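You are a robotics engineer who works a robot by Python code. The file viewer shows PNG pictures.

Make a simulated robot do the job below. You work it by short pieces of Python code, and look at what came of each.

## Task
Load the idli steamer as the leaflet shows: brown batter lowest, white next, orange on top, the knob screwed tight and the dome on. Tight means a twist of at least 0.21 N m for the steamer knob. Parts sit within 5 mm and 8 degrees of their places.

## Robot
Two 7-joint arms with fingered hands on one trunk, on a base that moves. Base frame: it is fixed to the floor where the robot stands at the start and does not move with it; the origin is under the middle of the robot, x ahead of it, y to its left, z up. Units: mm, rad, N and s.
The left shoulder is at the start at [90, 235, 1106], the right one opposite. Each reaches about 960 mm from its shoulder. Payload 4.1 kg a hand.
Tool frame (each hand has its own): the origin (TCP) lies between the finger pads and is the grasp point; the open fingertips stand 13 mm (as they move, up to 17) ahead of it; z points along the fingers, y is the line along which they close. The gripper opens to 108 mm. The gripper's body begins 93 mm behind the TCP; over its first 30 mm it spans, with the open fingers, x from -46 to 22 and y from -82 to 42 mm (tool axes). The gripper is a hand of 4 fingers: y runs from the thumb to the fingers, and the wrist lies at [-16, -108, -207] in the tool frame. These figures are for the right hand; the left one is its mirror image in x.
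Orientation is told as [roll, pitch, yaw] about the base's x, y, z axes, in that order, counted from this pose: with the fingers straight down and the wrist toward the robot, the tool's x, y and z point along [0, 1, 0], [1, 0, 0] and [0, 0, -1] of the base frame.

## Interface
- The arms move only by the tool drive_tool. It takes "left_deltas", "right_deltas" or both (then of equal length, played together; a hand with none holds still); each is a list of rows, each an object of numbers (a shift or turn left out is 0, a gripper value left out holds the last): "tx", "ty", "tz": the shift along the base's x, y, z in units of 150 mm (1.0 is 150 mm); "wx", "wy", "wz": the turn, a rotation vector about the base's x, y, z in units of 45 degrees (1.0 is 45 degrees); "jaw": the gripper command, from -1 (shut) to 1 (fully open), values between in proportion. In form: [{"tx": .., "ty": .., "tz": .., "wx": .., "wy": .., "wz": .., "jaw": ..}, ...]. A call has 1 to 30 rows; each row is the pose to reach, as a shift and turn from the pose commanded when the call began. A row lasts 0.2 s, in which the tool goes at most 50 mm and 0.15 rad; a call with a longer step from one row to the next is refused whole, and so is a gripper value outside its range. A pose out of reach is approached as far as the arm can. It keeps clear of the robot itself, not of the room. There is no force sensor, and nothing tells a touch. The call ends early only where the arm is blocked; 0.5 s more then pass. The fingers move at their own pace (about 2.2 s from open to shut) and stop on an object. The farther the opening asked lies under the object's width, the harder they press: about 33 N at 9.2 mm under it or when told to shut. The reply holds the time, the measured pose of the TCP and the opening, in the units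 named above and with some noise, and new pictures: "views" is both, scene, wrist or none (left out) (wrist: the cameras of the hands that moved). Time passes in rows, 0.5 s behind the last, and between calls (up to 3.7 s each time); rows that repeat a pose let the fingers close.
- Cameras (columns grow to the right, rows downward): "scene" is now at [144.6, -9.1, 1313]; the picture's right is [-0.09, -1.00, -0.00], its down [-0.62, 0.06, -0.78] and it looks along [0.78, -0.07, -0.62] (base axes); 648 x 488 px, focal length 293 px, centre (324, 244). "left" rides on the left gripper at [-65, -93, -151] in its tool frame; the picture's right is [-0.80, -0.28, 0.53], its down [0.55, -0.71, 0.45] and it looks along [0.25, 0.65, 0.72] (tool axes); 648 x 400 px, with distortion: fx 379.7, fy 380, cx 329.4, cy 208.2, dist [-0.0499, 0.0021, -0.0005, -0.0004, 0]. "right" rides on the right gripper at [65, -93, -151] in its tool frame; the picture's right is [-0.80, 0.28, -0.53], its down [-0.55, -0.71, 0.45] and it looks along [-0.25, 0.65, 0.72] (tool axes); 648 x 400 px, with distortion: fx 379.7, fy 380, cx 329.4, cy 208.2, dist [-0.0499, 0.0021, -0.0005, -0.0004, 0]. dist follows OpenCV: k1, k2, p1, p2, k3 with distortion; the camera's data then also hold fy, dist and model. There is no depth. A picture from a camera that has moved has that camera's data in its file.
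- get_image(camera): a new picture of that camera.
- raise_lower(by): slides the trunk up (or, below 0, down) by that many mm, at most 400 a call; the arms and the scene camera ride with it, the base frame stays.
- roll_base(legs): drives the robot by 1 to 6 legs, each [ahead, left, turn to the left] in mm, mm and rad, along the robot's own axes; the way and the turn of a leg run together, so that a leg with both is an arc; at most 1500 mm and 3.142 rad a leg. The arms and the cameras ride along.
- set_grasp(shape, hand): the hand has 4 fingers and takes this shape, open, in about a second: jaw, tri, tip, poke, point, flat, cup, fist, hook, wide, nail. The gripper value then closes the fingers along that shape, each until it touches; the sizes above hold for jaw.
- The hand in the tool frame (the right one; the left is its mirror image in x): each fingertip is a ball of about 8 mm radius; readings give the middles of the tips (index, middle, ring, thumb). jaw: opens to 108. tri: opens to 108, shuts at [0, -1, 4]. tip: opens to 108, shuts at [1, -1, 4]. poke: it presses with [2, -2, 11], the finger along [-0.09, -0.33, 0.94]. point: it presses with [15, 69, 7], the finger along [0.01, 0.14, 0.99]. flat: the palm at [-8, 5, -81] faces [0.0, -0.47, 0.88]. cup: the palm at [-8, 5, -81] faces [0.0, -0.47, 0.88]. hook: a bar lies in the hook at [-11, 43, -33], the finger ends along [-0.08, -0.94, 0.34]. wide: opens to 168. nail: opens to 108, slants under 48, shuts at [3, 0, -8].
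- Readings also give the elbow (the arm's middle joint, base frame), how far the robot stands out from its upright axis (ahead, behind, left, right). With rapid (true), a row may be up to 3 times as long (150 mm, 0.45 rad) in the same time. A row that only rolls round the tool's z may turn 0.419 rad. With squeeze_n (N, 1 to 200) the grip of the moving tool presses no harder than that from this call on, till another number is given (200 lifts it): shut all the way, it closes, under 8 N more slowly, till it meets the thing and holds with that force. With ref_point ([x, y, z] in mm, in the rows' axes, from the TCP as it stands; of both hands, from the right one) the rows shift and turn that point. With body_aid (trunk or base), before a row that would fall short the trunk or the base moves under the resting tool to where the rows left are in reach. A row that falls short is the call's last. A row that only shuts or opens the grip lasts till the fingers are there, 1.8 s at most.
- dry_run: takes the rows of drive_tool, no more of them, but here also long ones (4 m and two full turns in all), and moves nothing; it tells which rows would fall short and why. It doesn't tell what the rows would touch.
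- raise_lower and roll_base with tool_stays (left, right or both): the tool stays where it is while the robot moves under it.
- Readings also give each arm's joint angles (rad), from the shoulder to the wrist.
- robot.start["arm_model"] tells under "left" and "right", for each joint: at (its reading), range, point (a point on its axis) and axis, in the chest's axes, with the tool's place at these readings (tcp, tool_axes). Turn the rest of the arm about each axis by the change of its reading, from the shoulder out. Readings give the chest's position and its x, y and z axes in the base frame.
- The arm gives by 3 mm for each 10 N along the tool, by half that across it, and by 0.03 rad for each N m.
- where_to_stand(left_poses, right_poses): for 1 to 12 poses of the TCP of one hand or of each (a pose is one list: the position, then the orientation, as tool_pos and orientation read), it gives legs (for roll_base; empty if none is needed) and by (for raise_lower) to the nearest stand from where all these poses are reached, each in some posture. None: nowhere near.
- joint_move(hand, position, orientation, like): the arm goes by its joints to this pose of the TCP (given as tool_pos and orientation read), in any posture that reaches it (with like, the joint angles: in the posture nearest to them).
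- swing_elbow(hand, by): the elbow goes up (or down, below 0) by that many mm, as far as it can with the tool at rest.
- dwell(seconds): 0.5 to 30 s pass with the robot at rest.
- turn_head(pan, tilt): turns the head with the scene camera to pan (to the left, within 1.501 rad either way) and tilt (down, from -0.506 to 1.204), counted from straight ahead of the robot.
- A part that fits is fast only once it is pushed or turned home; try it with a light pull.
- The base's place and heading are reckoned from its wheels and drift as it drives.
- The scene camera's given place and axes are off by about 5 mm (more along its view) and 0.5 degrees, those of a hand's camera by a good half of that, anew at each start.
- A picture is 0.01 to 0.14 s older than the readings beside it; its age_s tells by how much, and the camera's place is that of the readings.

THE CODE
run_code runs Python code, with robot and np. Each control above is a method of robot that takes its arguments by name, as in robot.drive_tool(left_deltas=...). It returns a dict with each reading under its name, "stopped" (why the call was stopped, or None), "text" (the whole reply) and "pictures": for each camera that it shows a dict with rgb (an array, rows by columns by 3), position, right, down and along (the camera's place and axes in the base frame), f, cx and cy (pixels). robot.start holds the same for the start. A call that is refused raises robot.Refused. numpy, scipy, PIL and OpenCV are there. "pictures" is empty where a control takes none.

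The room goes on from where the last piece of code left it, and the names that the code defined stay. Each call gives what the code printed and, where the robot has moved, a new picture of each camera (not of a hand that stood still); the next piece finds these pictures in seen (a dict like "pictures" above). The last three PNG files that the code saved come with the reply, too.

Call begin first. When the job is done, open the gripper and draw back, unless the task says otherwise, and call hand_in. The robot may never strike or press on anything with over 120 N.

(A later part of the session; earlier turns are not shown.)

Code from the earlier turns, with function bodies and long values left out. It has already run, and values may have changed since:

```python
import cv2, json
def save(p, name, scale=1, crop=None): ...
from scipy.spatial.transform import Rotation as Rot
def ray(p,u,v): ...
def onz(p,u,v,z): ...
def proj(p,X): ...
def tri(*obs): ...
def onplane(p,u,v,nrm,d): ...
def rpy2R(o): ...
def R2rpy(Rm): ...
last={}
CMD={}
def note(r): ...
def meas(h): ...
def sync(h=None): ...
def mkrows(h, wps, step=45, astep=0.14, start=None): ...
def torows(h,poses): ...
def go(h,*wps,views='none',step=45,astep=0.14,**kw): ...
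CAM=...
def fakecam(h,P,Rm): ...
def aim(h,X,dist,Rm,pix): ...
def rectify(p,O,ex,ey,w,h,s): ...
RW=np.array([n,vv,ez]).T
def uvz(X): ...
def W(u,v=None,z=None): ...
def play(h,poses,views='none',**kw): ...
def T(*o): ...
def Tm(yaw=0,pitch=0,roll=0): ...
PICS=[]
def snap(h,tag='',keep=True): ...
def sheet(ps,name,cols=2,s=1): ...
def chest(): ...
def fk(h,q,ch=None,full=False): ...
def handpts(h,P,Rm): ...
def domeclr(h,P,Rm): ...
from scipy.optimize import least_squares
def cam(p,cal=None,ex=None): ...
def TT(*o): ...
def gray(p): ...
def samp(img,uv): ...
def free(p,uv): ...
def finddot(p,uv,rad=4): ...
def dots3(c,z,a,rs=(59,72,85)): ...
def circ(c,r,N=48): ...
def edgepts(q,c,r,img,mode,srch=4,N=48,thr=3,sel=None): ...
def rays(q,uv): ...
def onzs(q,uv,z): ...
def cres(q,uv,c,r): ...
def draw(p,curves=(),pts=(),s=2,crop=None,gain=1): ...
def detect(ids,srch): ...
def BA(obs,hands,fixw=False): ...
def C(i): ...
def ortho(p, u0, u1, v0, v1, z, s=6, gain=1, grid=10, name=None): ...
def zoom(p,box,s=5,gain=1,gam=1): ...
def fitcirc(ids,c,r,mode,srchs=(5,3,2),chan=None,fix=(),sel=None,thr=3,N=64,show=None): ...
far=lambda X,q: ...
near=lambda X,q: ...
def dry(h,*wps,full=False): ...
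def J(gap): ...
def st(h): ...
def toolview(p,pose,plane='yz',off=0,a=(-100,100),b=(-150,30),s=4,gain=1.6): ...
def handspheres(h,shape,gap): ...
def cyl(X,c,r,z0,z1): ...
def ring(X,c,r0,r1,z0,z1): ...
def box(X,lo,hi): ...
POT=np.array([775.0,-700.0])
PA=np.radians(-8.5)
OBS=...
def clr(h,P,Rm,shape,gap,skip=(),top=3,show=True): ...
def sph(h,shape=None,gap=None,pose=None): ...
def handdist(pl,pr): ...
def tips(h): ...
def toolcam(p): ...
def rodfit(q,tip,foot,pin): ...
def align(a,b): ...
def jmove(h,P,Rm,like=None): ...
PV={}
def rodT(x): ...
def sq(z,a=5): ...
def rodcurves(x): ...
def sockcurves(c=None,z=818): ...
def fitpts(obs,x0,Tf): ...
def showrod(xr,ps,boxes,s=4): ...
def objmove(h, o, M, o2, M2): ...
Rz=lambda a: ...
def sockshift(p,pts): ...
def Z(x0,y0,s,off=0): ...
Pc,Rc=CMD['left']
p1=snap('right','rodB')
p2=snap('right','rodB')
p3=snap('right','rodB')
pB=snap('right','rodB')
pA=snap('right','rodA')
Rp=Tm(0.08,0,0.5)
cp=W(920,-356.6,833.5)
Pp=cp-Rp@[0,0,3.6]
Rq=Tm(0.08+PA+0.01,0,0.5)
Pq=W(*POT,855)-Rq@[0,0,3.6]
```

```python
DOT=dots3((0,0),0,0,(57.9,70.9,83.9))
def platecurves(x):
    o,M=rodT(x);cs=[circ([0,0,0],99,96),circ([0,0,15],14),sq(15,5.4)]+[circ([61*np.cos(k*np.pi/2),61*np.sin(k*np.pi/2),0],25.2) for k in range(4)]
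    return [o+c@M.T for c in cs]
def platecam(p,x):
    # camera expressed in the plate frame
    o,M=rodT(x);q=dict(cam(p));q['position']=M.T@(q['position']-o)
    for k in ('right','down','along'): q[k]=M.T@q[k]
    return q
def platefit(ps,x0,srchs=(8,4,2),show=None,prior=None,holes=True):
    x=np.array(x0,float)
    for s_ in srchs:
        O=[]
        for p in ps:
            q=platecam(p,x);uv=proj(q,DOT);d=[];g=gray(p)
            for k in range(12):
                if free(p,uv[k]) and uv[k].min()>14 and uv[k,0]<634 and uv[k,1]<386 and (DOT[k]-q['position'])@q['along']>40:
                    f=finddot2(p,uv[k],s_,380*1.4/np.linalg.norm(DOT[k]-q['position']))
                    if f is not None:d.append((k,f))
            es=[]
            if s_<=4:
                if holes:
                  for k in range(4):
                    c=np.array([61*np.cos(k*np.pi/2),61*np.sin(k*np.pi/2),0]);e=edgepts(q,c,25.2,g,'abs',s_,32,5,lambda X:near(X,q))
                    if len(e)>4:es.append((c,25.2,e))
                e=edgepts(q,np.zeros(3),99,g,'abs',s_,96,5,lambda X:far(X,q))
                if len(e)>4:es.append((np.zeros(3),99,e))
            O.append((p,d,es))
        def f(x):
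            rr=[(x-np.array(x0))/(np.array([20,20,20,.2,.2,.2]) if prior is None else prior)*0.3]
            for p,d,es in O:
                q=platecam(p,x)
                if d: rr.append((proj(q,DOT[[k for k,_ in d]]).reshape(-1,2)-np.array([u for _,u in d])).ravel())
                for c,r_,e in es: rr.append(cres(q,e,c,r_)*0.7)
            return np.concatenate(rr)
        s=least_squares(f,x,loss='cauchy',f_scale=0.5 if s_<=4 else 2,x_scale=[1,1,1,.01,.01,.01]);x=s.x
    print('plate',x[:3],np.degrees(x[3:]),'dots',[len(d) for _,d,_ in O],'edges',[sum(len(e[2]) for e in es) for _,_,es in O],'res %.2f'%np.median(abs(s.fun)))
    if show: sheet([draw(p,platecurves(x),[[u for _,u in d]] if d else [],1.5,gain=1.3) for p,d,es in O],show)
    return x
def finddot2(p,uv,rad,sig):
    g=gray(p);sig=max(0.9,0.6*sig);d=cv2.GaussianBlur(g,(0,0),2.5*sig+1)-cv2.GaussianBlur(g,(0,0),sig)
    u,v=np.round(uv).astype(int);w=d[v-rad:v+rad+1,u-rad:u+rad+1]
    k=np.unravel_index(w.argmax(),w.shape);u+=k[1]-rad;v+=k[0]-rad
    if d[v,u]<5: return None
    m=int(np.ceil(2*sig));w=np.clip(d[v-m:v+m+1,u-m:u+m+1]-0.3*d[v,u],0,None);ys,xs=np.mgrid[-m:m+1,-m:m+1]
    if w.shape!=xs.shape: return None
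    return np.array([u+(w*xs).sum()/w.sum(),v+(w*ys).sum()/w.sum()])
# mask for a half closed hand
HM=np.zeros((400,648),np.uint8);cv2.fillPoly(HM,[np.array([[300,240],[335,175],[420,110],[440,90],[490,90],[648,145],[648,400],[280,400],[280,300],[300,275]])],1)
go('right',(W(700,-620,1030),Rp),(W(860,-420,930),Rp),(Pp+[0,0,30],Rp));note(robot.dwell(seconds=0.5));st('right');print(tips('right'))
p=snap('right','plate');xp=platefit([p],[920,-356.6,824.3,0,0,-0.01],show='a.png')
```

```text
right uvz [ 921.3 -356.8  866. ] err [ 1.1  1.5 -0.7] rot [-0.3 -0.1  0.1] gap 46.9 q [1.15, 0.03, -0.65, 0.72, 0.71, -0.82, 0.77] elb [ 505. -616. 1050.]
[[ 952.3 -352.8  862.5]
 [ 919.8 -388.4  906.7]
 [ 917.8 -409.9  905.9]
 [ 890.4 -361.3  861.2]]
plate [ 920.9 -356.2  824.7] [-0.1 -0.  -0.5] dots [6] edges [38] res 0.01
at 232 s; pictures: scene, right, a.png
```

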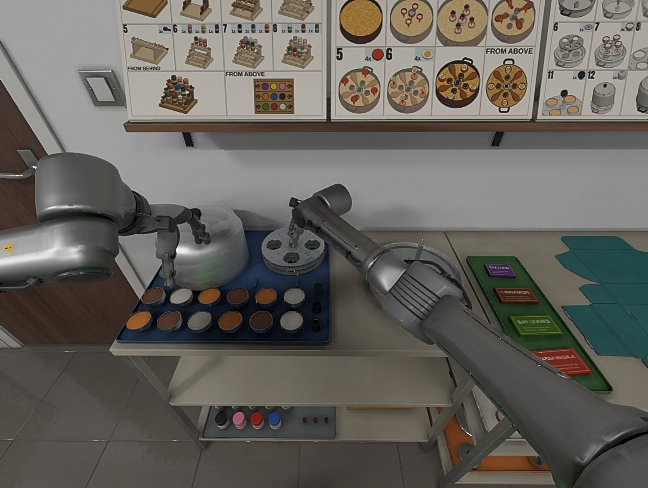

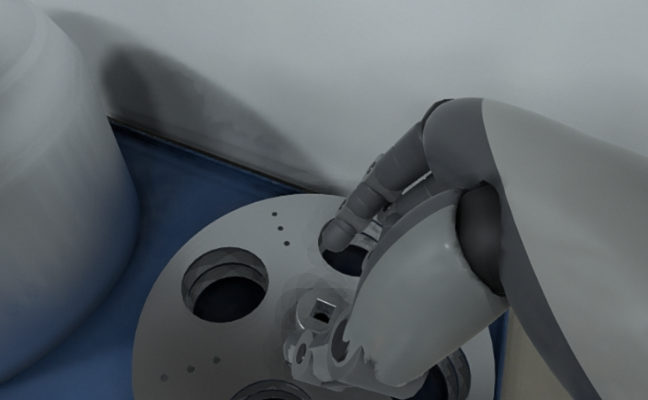

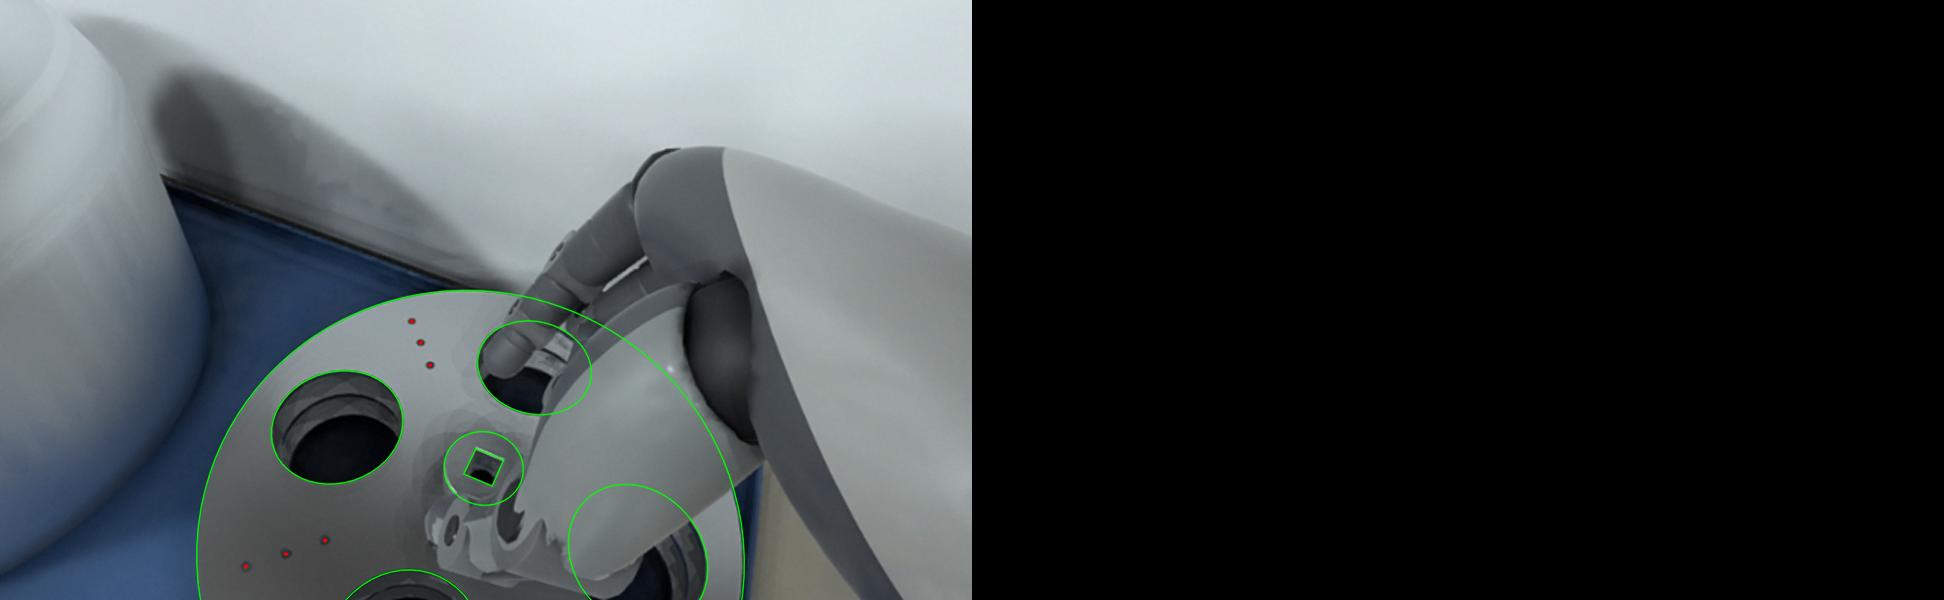

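```python
def camtool(p):
    # true tool pose implied by the picture's camera pose (table frame)
    h=p['h'];c=np.array([65,-93,-151.])*([1,1,1] if h=='right' else [-1,1,1]);M=np.array([p['right'],p['down'],p['along']]).T;U,_,Vt=np.linalg.svd(M);M=U@Vt
    Rm=M@CAMR[h].T;return uvz(np.array(p['position'])-Rm@CAMP[h]),RW.T@Rm
CAMP={};CAMR={}
for h in ('left','right'):
    L_=[p for p in PICS if p['h']==h and 'tcp' in p]
    cs=np.array([p['tcp'][1].T@(p['position']-p['tcp'][0]) for p in L_]);CAMP[h]=np.median(cs,0)
    CAMR[h]=Rot.from_matrix([p['tcp'][1].T@np.array([p['right'],p['down'],p['along']]).T for p in L_]).mean().as_matrix()
    print(h,CAMP[h].round(2).tolist(),cs.std(0).round(2).tolist(),len(L_))
p=PICS[-1];Pt,Rt=camtool(p);o,M=rodT(xp)
tgt=o+M@[0,0,9.8];cur=Pt+Rt@[-0.25,0,3.6];print(tgt-cur)
Pc,Rc=CMD['right'];Pg=Pc+W(tgt-cur)
go('right',(Pg+[0,0,12],Rc),(Pg,Rc),step=5);note(robot.dwell(seconds=0.5));st('right')
p1=snap('right','plate');x1=platefit([p1],xp);Pt,Rt=camtool(p1);o,M=rodT(x1);print('pinch centre in plate frame',M.T@(Pt+Rt@[-0.25,0,3.6]-o))
sheet([zoom(p1,(220,180,440,400),4,1.5)],'a.png',1)
```

```text
left [-65.26, -92.67, -151.01] [0.91, 0.75, 0.86] 31
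right [65.96, -93.52, -151.36] [0.89, 0.92, 1.04] 41
[  0.6  -2.6 -28.1]
right uvz [ 920.9 -360.1  837.5] err [ 0.2  0.8 -1.1] rot [-0.3 -0.2  0.2] gap 46.7 q [1.14, 0.01, -0.66, 0.65, 0.73, -0.75, 0.72] elb [ 502. -611. 1042.]
plate [ 921.2 -356.9  824.3] [ 0.1 -0.  -0.2] dots [6] edges [41] res 0.02
pinch centre in plate frame [-1.6 -1.6 10.3]
at 235 s; pictures: scene, right, a.png
```

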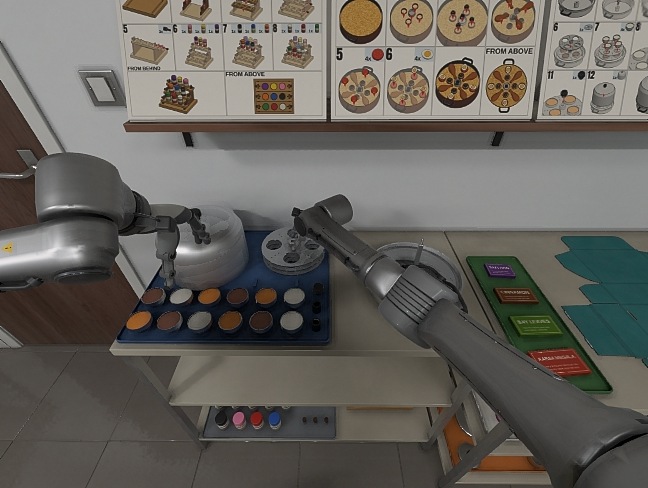

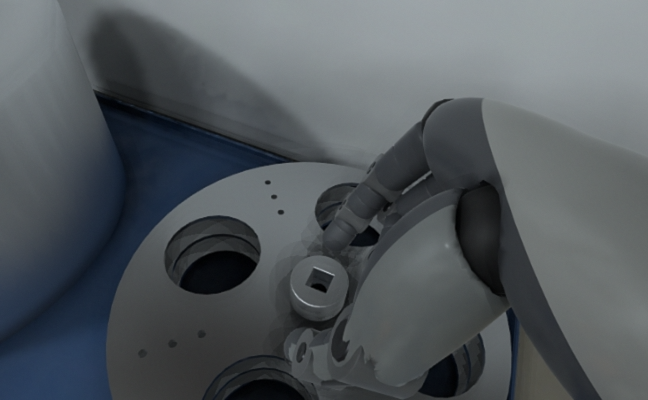

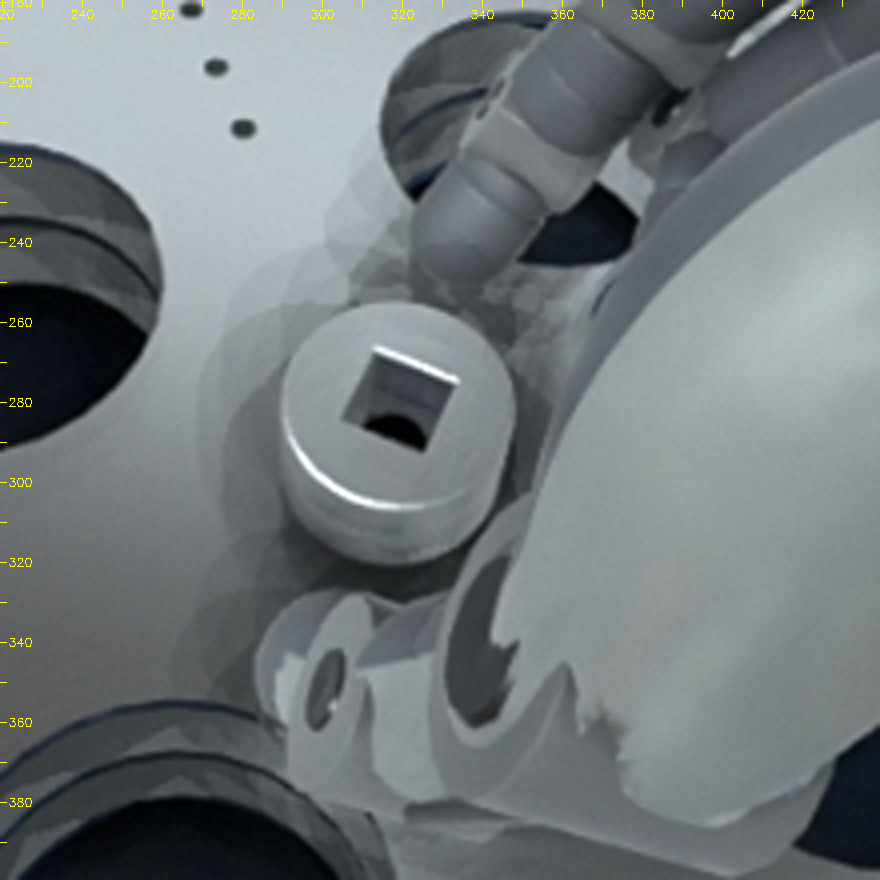

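```python
CAMP['right']=np.array([65.5,-93.3,-151.2]);CAMP['left']=np.array([-65.3,-92.9,-151.1])
def pinchoff(p,x,pt=(-0.25,0,3.6)):
    Pt,Rt=camtool(p);o,M=rodT(x);return M.T@(Pt+Rt@np.array(pt)-o)
e=pinchoff(p1,x1)-[0,0,9.8];print(e)
go('right',(CMD['right'][0]-W(e),None,J(36)));note(robot.dwell(seconds=0.5))
p1=snap('right','plate');x1=platefit([p1],xp);print(pinchoff(p1,x1),last['right_fingertips'])
go('right',(None,None,J(20)));note(robot.dwell(seconds=0.5));st('right')
p2=snap('right','plate');x2=platefit([p2],xp);print(pinchoff(p2,x2),last['right_fingertips'])
sheet([zoom(p,(220,180,440,400),4,1.5) for p in (p1,p2)],'a.png',2)
```

```text
[-1.8 -1.3  0.9]
plate [ 922.4 -357.4  825.1] [ 0.1 -1.  -1.3] dots [6] edges [41] res 0.02
[-0.3  0.7  9.8] [[-0.8, 25.7, 4.5], [-8.3, -3.9, -50.7], [-27.4, -7.7, -60.1], [-2.0, -28.3, 3.3]]
right uvz [ 921.4 -357.3  837.4] err [-1.1  2.4 -0.3] rot [-0.3 -0.2  0.2] gap 22.6 q [1.16, -0.0, -0.66, 0.61, 0.75, -0.74, 0.7] elb [ 500. -603. 1052.]
plate [ 922.1 -357.4  824.5] [ 0.1 -0.1 -1.8] dots [6] edges [41] res 0.03
[ 0.1  0.6 10.1] [[1.0, 17.9, 4.1], [-9.2, -4.4, -60.9], [-26.6, -5.8, -69.4], [-1.0, -21.0, 3.2]]
at 239 s; pictures: scene, right, a.png
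```

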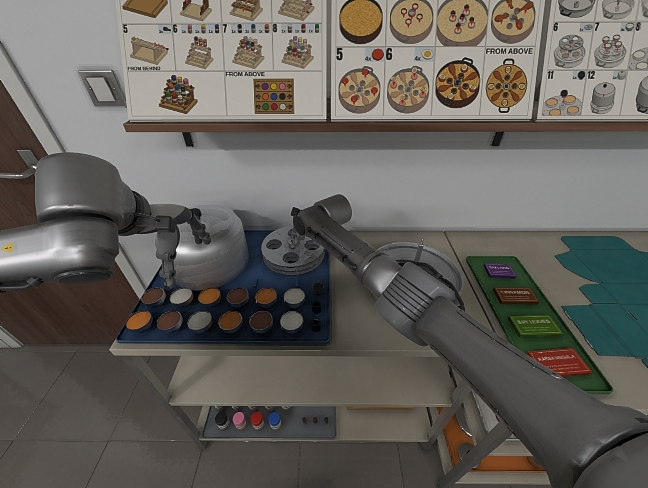

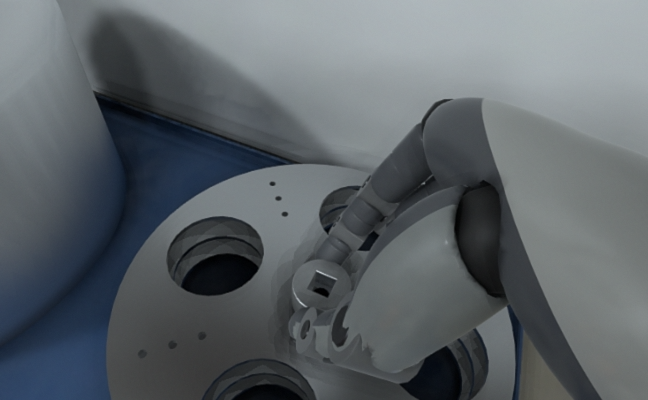

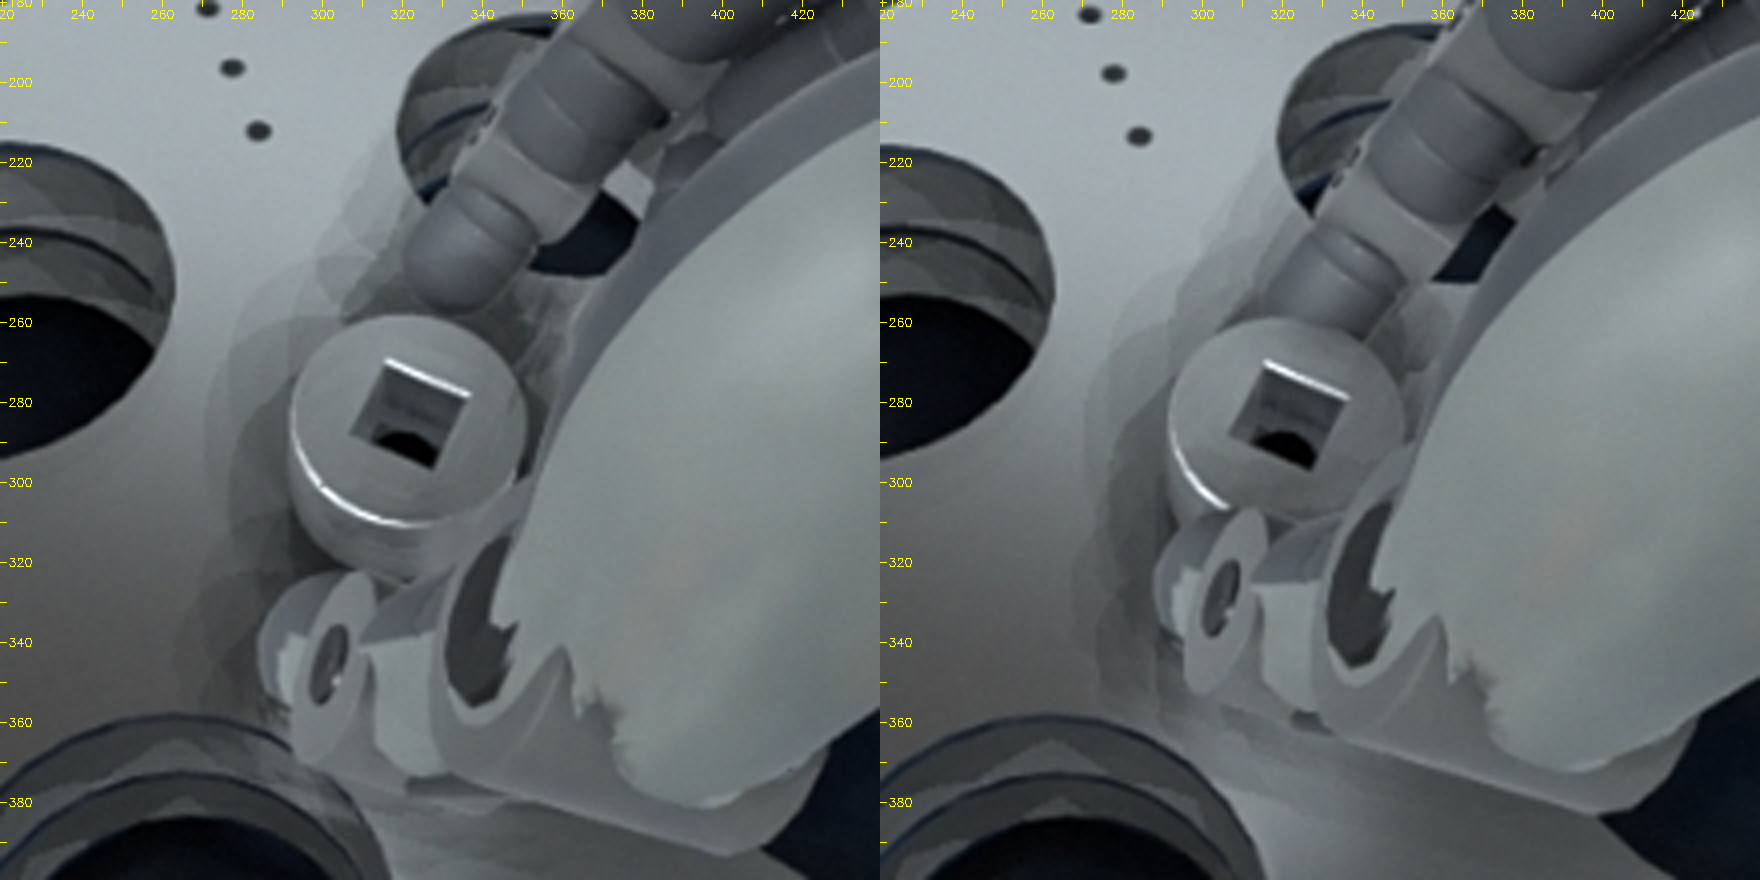

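```python
def intool(p,x):
    Pt,Rt=camtool(p);o,M=rodT(x);return Rt.T@(o-Pt),Rt.T@M
def tox(o,M):
    A=align([0,0,1],M[:,2]);rv=Rot.from_matrix(A).as_rotvec();B=A.T@M;return np.r_[o,rv[:2],np.arctan2(B[1,0],B[0,0])]
def predict(p,G):
    Pt,Rt=camtool(p);return tox(Pt+Rt@G[0],Rt@G[1])
G=intool(p2,x2)
def track(h,srchs=(8,4,2),show=None):
    global G
    p=snap(h,'plate');x=platefit([p],predict(p,G),srchs,show);G0=G;G=intool(p,x)
    print('   slip',G[0]-G0[0],np.degrees(Rot.from_matrix(G[1]@G0[1].T).as_rotvec()),'pinch',pinchoff(p,x));return p,x
Pc,Rc=CMD['right']
go('right',(Pc+[0,0,6],Rc),step=2);track('right');note(robot.dwell(seconds=1.5));track('right')
go('right',(Pc+[0,0,30],Rc),step=4);p,x=track('right',show='a.png');print(last['right_fingertips'])
```

```text
plate [ 922.  -357.1  829.2] [ 0.7  0.1 -1.9] dots [6] edges [40] res 0.02
   slip [ 0.1 -0.2 -0.1] [0.2 0.6 0.2] pinch [0.2 0.6 9.9]
plate [ 922.  -357.1  829.2] [ 0.8 -0.4 -2.1] dots [6] edges [41] res 0.01
   slip [ 0.  -0.1 -0. ] [-0.6  0.1 -0. ] pinch [0.4 0.6 9.9]
plate [ 921.3 -358.1  852.3] [ 0.7 -0.1 -2. ] dots [6] edges [37] res 0.08
   slip [0.2 0.5 1. ] [ 0.4  0.1 -0. ] pinch [-0.1 -0.1 10.7]
[[0.1, 18.3, 4.0], [-9.0, -2.6, -63.3], [-28.5, -3.4, -70.8], [-1.0, -21.0, 3.2]]
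at 243 s; pictures: scene, right, a.png
```

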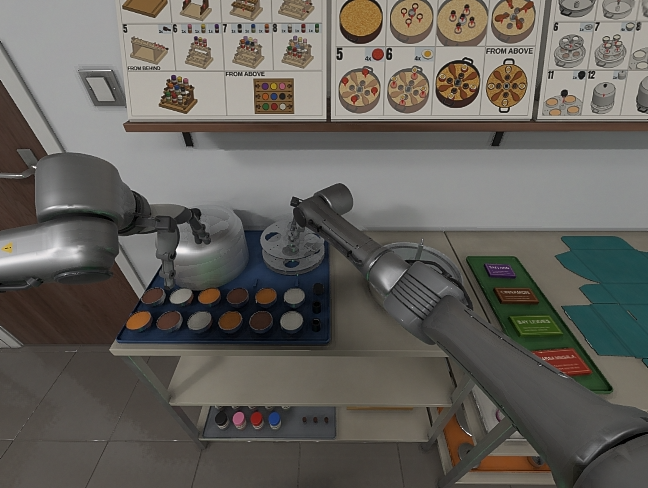

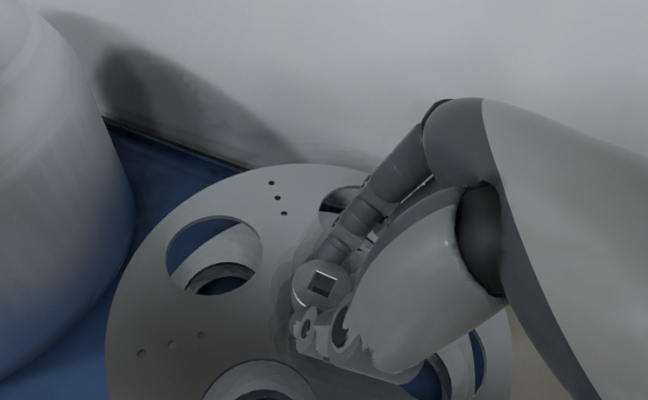

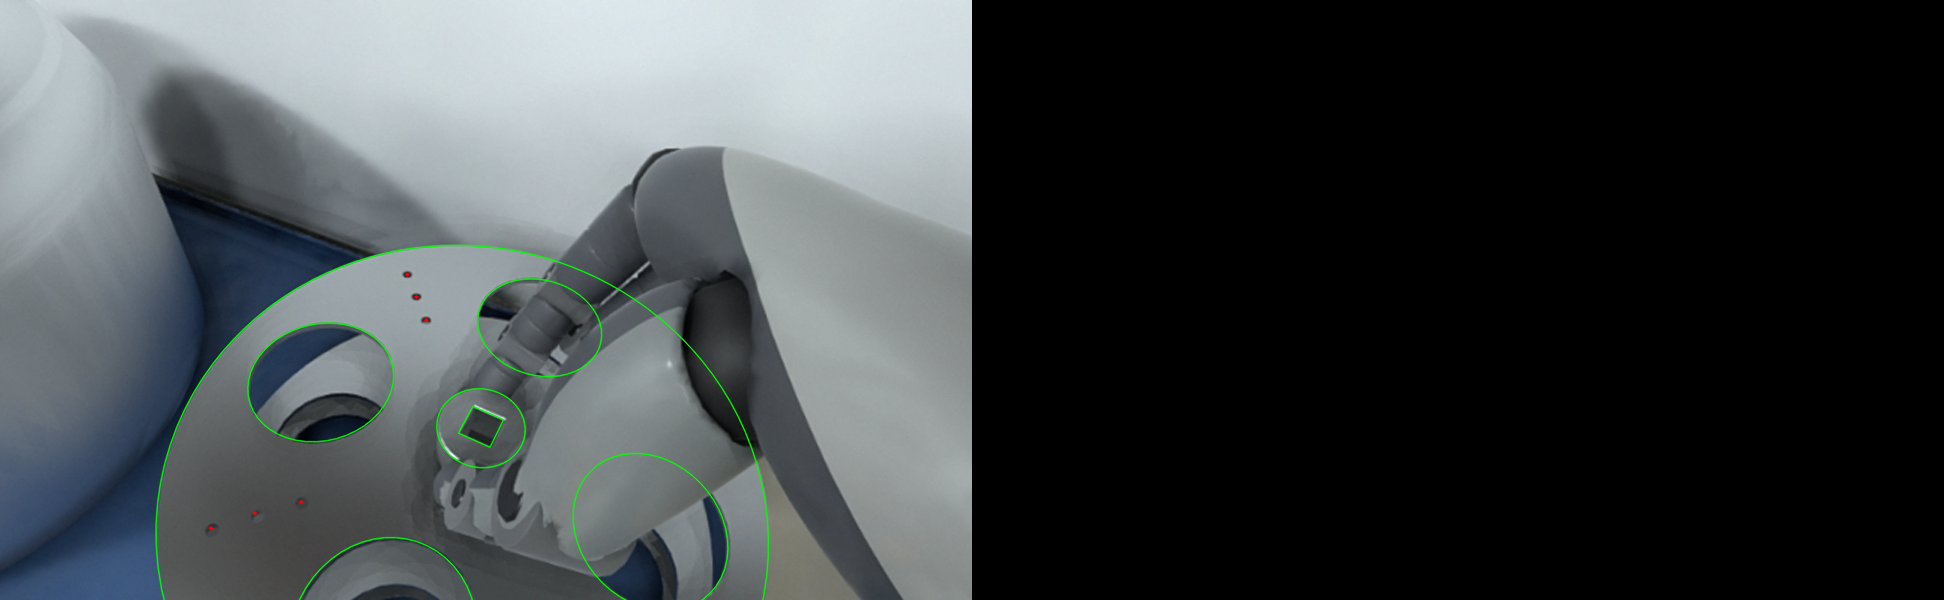

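```python
def platego(h,x,tgt,yaw=None,via=(),step=20,astep=0.07):
    o,M=rodT(x);wps=[objmove(h,o,M,t,Rz(PA if yaw is None else yaw)) for t in list(via)+[tgt]]
    go(h,*wps,step=step,astep=astep);note(robot.dwell(seconds=0.5))
platego('right',x,[775,-560,990],via=[[915,-362,885],[830,-460,930]],step=22);st('right');p,x=track('right')
platego('right',x,[*POT,982],via=[[*POT,990]],step=20);st('right');p,x=track('right')
sheet([draw(p,platecurves(x)+rodcurves([*POT,789,0,0,PA])[2:3]+[circ([*POT,844.8],128.7)],[],2,gain=1.3)],'a.png',1)
```

```text
right uvz [ 777.3 -558.5 1004.3] err [ 1.2  3.  -1.1] rot [-0.2 -0.2  0.3] gap 22.8 q [0.79, 0.54, -0.46, 1.91, 0.7, -1.46, 1.1] elb [ 441. -843.  986.]
plate [ 776.3 -556.2  990.6] [ 0.8  0.6 -8.2] dots [5] edges [28] res 0.05
   slip [-0.2 -0.1  0. ] [0.4 0.5 0.3] pinch [-0.1  0.1 10.7]
right uvz [ 773. -703.  998.] err [-1.6  2.   1.1] rot [-0.4 -0.1  0.1] gap 22.8 q [0.65, 0.74, -0.27, 1.9, 0.9, -1.39, 0.88] elb [ 388. -923.  995.]
plate [ 772.7 -702.9  984.6] [-0.6  0.6 -8.9] dots [6] edges [39] res 0.15
   slip [ 0.7  0.  -0.6] [ 0.4 -0.4  0.4] pinch [-0.2 -0.3  9.9]
at 251 s; pictures: scene, right, a.png
```

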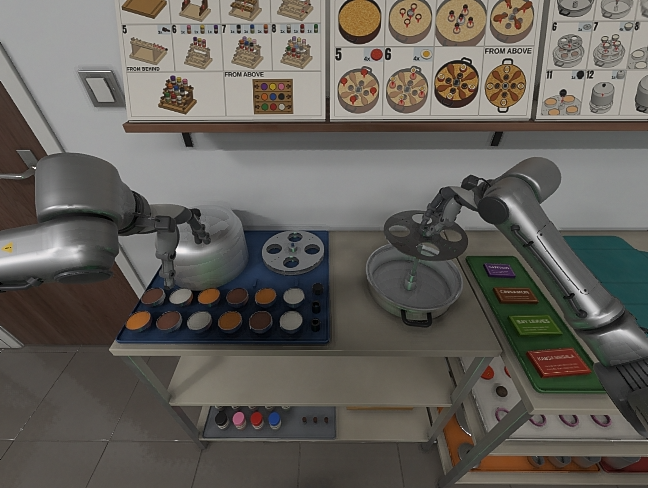

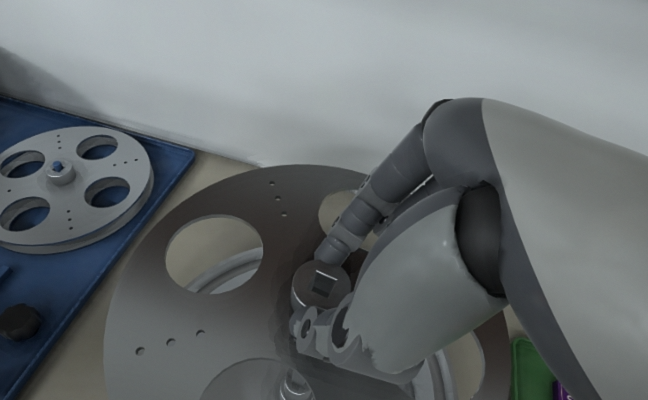

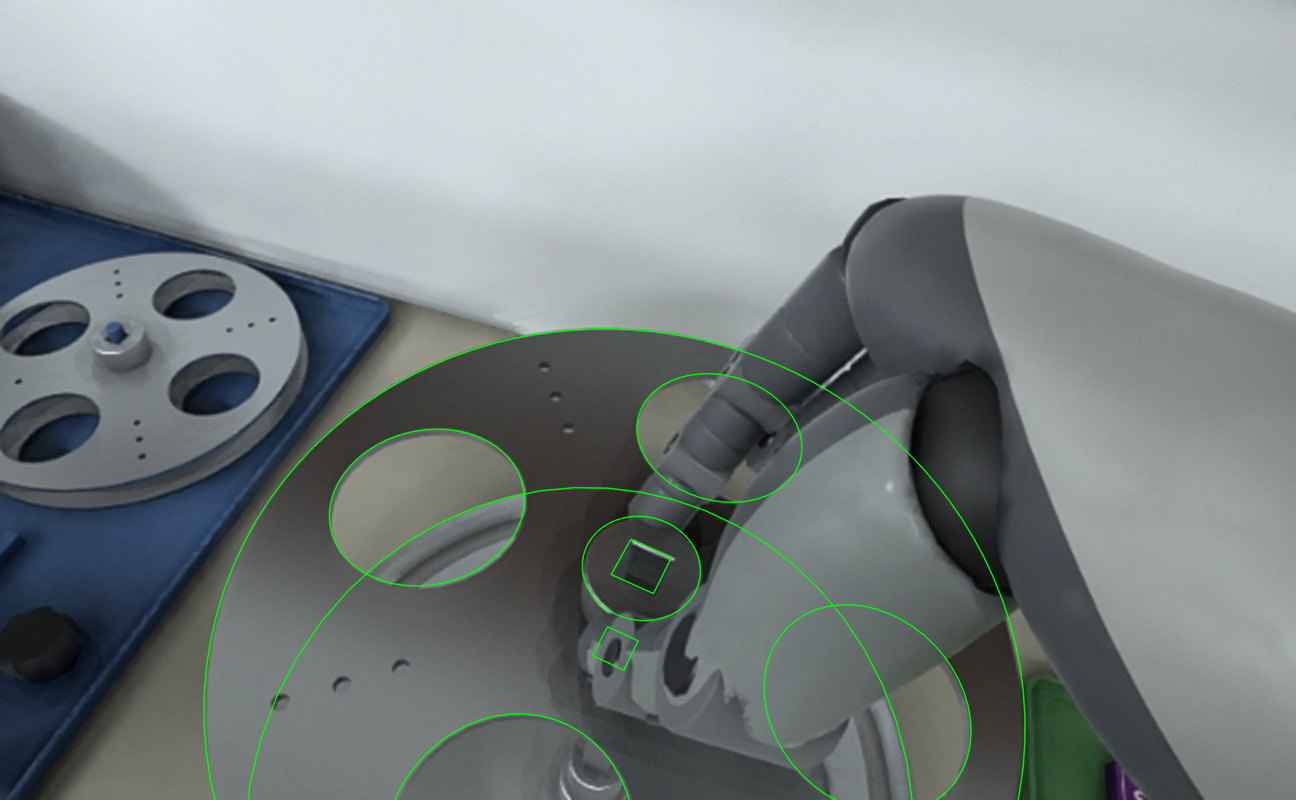

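```python
xr_=x.copy()
o,M=rodT(x);P2,R2=objmove('right',o,M,o+0.75*(np.array([*POT,0])-o)*[1,1,0]+[0,0,-6],Rz(PA));go('right',(P2,R2),step=5)
Rv=Tm(-1.0,-0.45,-0.1);P=aim('left',W(775,-700,920),350,Rv,(480,200));print(uvz(P),uvz(P+Rv@CAM['left'][0]),handdist((P,Rv),meas('right')));clr('left',P,Rv,'tri',30)
A,ra=sph('left',gap=30,pose=(P,Rv));print('plate clr',(cyl(A,POT,99,840,1000)-ra).min())
dry('left',(W(680,-400,1080),Tm(-0.5,-0.2)),(P,Rv))
```

```text
[ 789.2 -524.8 1006.7] [ 666.  -425.1 1107.2] 116.44551631918142
[('shelf', 80.1), ('rod', 149.5), ('pot', 153.3)]
plate clr 47.22920491813934
every row is in reach
at 252 s; pictures: scene, right
```

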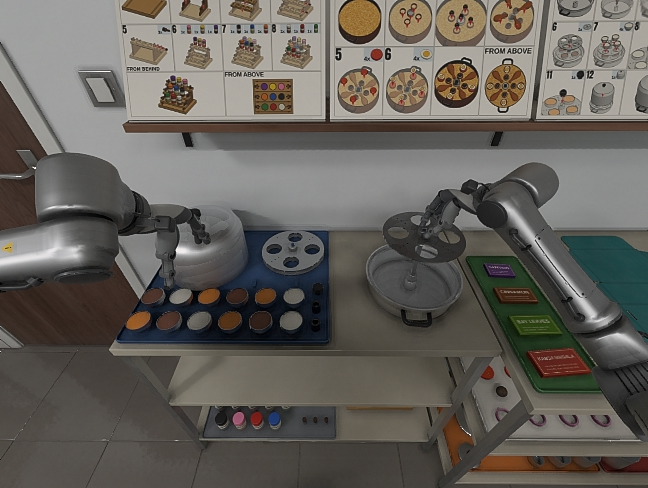

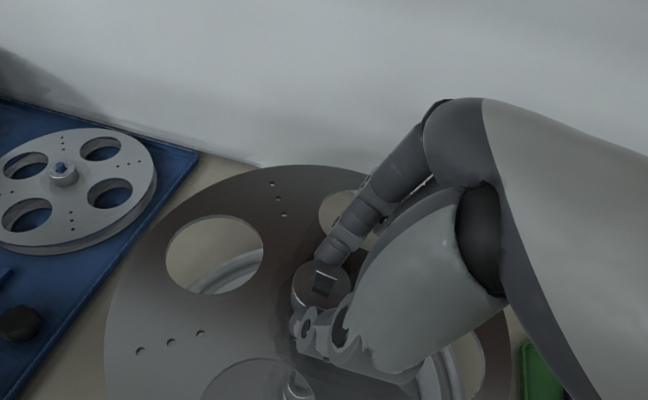

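```python
PLV=(P,Rv)
go('left',(W(680,-400,1080),Tm(-0.5,-0.2),J(30)),(P,Rv));note(robot.dwell(seconds=0.5));st('left');st('right')
p,x=track('right');pl=snap('left','plate')
xl=platefit([pl],x,(6,3,2))
sheet([draw(pl,platecurves(xl)+rodcurves([*POT,789,0,0,PA])+[circ([*POT,844.8],128.7)],[],3.2,(330,0,648,370),gain=1.3)],'a.png',1)
```

```text
left uvz [ 788.5 -523.1 1006.5] err [-0.7  1.8 -0.2] rot [ 0.1 -0.2 -0.1] gap 29.0 q [1.18, 0.69, -1.1, 1.71, 1.14, -0.54, 0.32] elb [ 507.  -74. 1116.]
right uvz [ 776.  -703.   990.5] err [-0.2 -0.  -0.4] rot [-0.1 -0.1  0.2] gap 22.8 q [0.63, 0.74, -0.26, 1.9, 0.9, -1.36, 0.87] elb [ 384. -919.  990.]
plate [ 774.3 -700.5  978.6] [ 0.1  0.4 -8.4] dots [6] edges [39] res 0.18
   slip [ 0.2 -0.1 -0.9] [ 0.4 -0.3  0.2] pinch [-0.2 -0.1  9. ]
plate [ 775.6 -700.6  974.5] [ 1.1 -0.4 -8.2] dots [11] edges [99] res 0.10
at 255 s; pictures: scene, left, a.png
```

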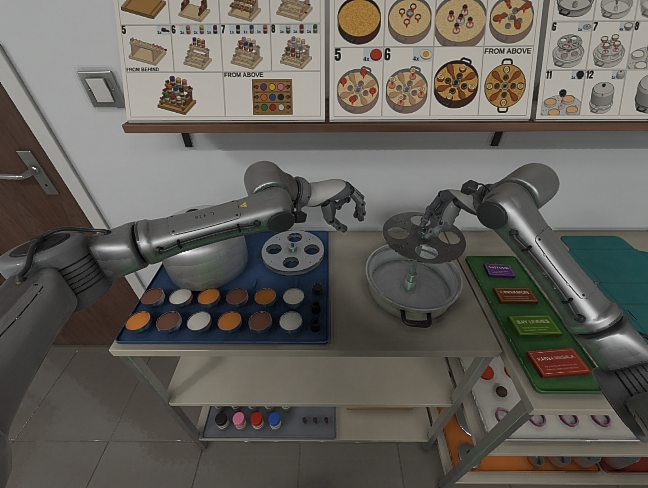

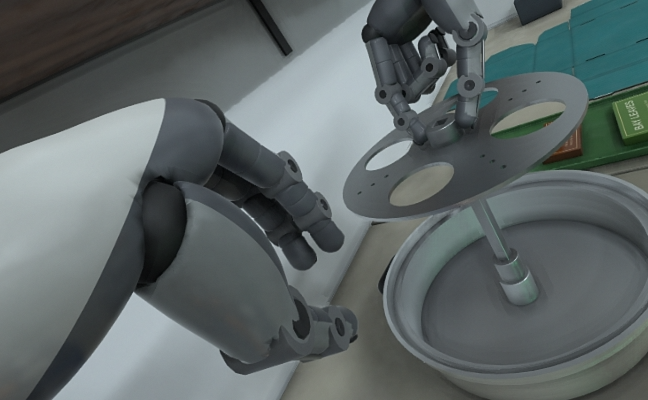

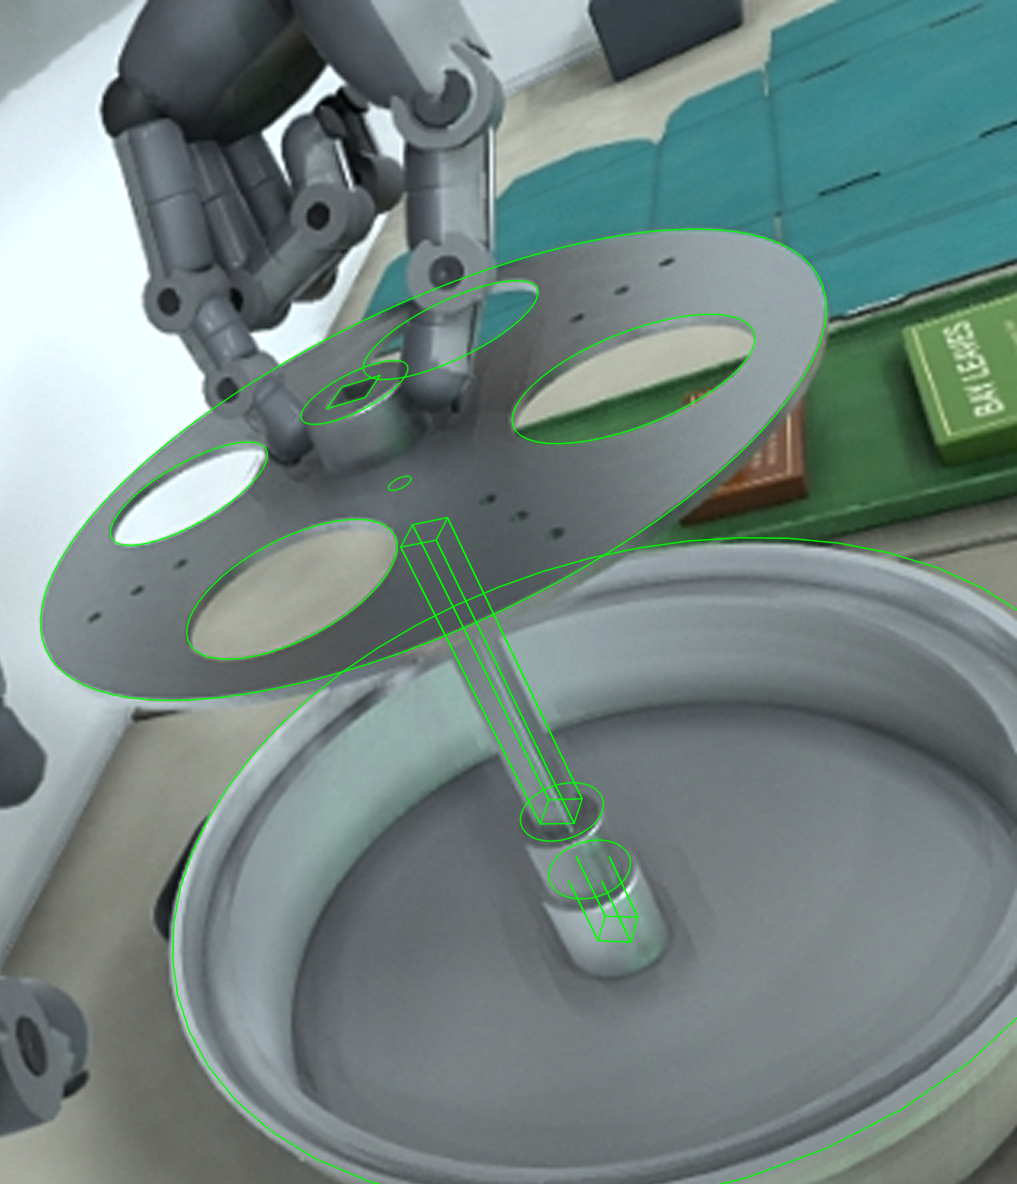

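```python
Pc,Rc=CMD['right'];Pc=Pc+W(0,0.5,0)
go('right',(Pc+[0,0,-14],Rc),step=3);p,x=track('right',(4,2));pl=snap('left','plate');xl=platefit([pl],xl-[0,0,14,0,0,0],(6,3,2))
assert abs(xl[3:5]).max()<0.05
go('right',(Pc+[0,0,-22],Rc),step=2);note(robot.dwell(seconds=0.5));p,x=track('right',(4,2));pl=snap('left','plate');xl=platefit([pl],xl-[0,0,8,0,0,0],(6,3,2))
sheet([zoom(p,(280,245,360,325),9,2.2),zoom(pl,(400,100,500,180),9,2)],'a.png',2)
```

```text
plate [ 776.3 -699.1  964. ] [ 0.4 -0.5 -8.5] dots [6] edges [41] res 0.15
   slip [-0.2 -0.   1.3] [-0.8  0.3 -0.3] pinch [-0.  -0.4 10.3]
plate [ 777.2 -699.7  960.8] [ 1.1 -0.7 -8.1] dots [10] edges [89] res 0.09
plate [ 775.4 -698.5  954.4] [ 0.2 -0.4 -9.4] dots [6] edges [40] res 0.14
   slip [-0.4 -0.3 -0. ] [-0.4 -0.1  0.9] pinch [ 0.2 -0.1 10.4]
plate [ 776.2 -699.3  952.5] [ 0.9 -0.5 -8.9] dots [12] edges [97] res 0.05
at 259 s; pictures: scene, right, a.png
```

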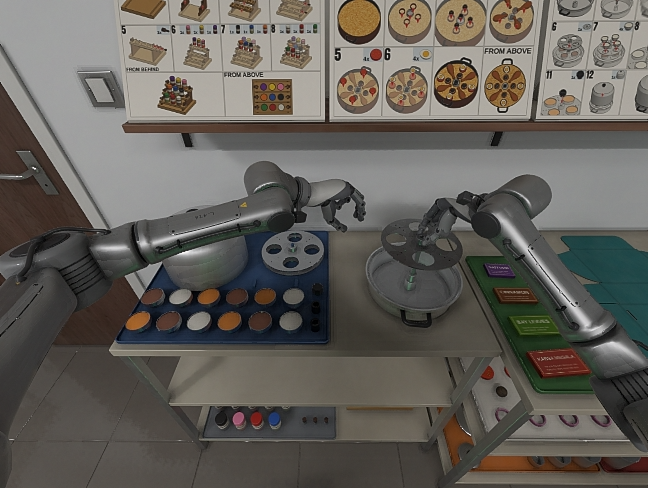

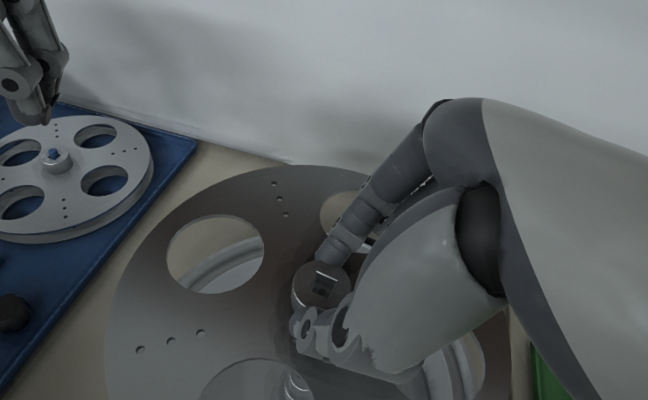

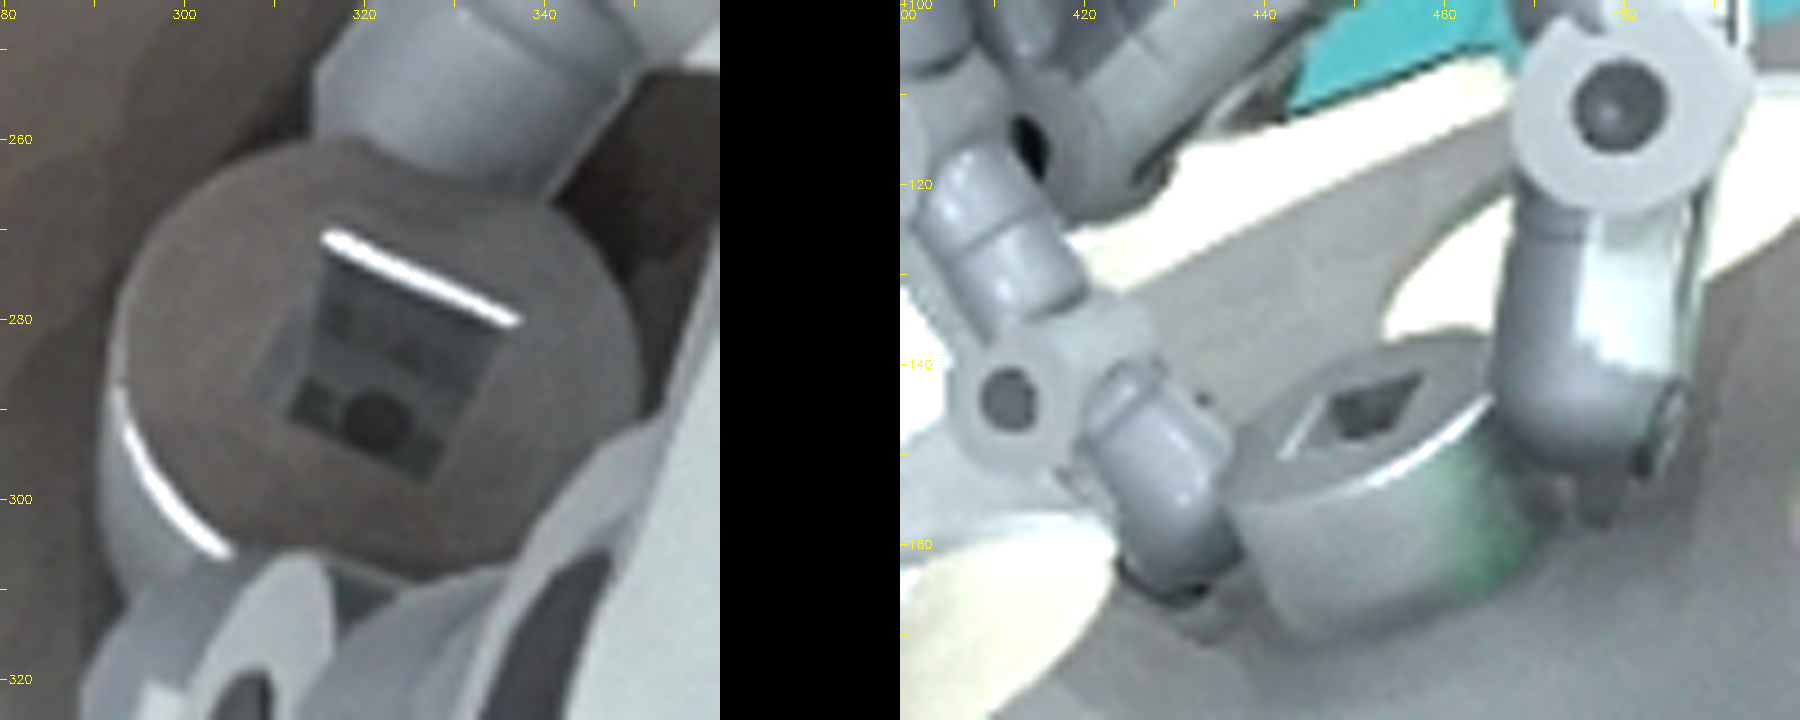

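```python
q=platecam(p,x)
for zz in (8.5,9.5,10.5): print(onzs(q,[(321.5,291.0)],zz))
e=onzs(q,[(321.5,291.0)],9.5)[0]*[1,1,0];d=Rz(PA)@e
Pc,Rc=CMD['right'];Pc=Pc+W(d)
go('right',(Pc,Rc),(Pc+[0,0,-9],Rc),step=1.5);note(robot.dwell(seconds=0.5));p,x=track('right',(4,2));pl=snap('left','plate');xl=platefit([pl],xl-[0,0,9,0,0,0],(6,3,2));st('right')
sheet([zoom(p,(280,245,360,325),9,2.2),zoom(pl,(400,100,500,180),9,2)],'a.png',2)
```

```text
[[ 0.4 -1.2  8.5]]
[[-0.2 -1.4  9.5]]
[[-0.7 -1.5 10.5]]
plate [ 775.7 -700.7  945.2] [ 0.4 -0.5 -9.4] dots [6] edges [39] res 0.14
   slip [-0.1 -0.   0.2] [-0.1  0.2 -0.1] pinch [ 0.2 -0.1 10.7]
plate [ 775.8 -700.4  943. ] [ 1.1 -0.5 -8.9] dots [11] edges [103] res 0.03
right uvz [ 775.7 -703.3  959.3] err [-0.1  0.5 -0.6] rot [-0.1 -0.1  0.2] gap 22.8 q [0.59, 0.71, -0.28, 1.88, 0.86, -1.31, 0.84] elb [ 371. -921.  975.]
at 261 s; pictures: scene, right, a.png
```

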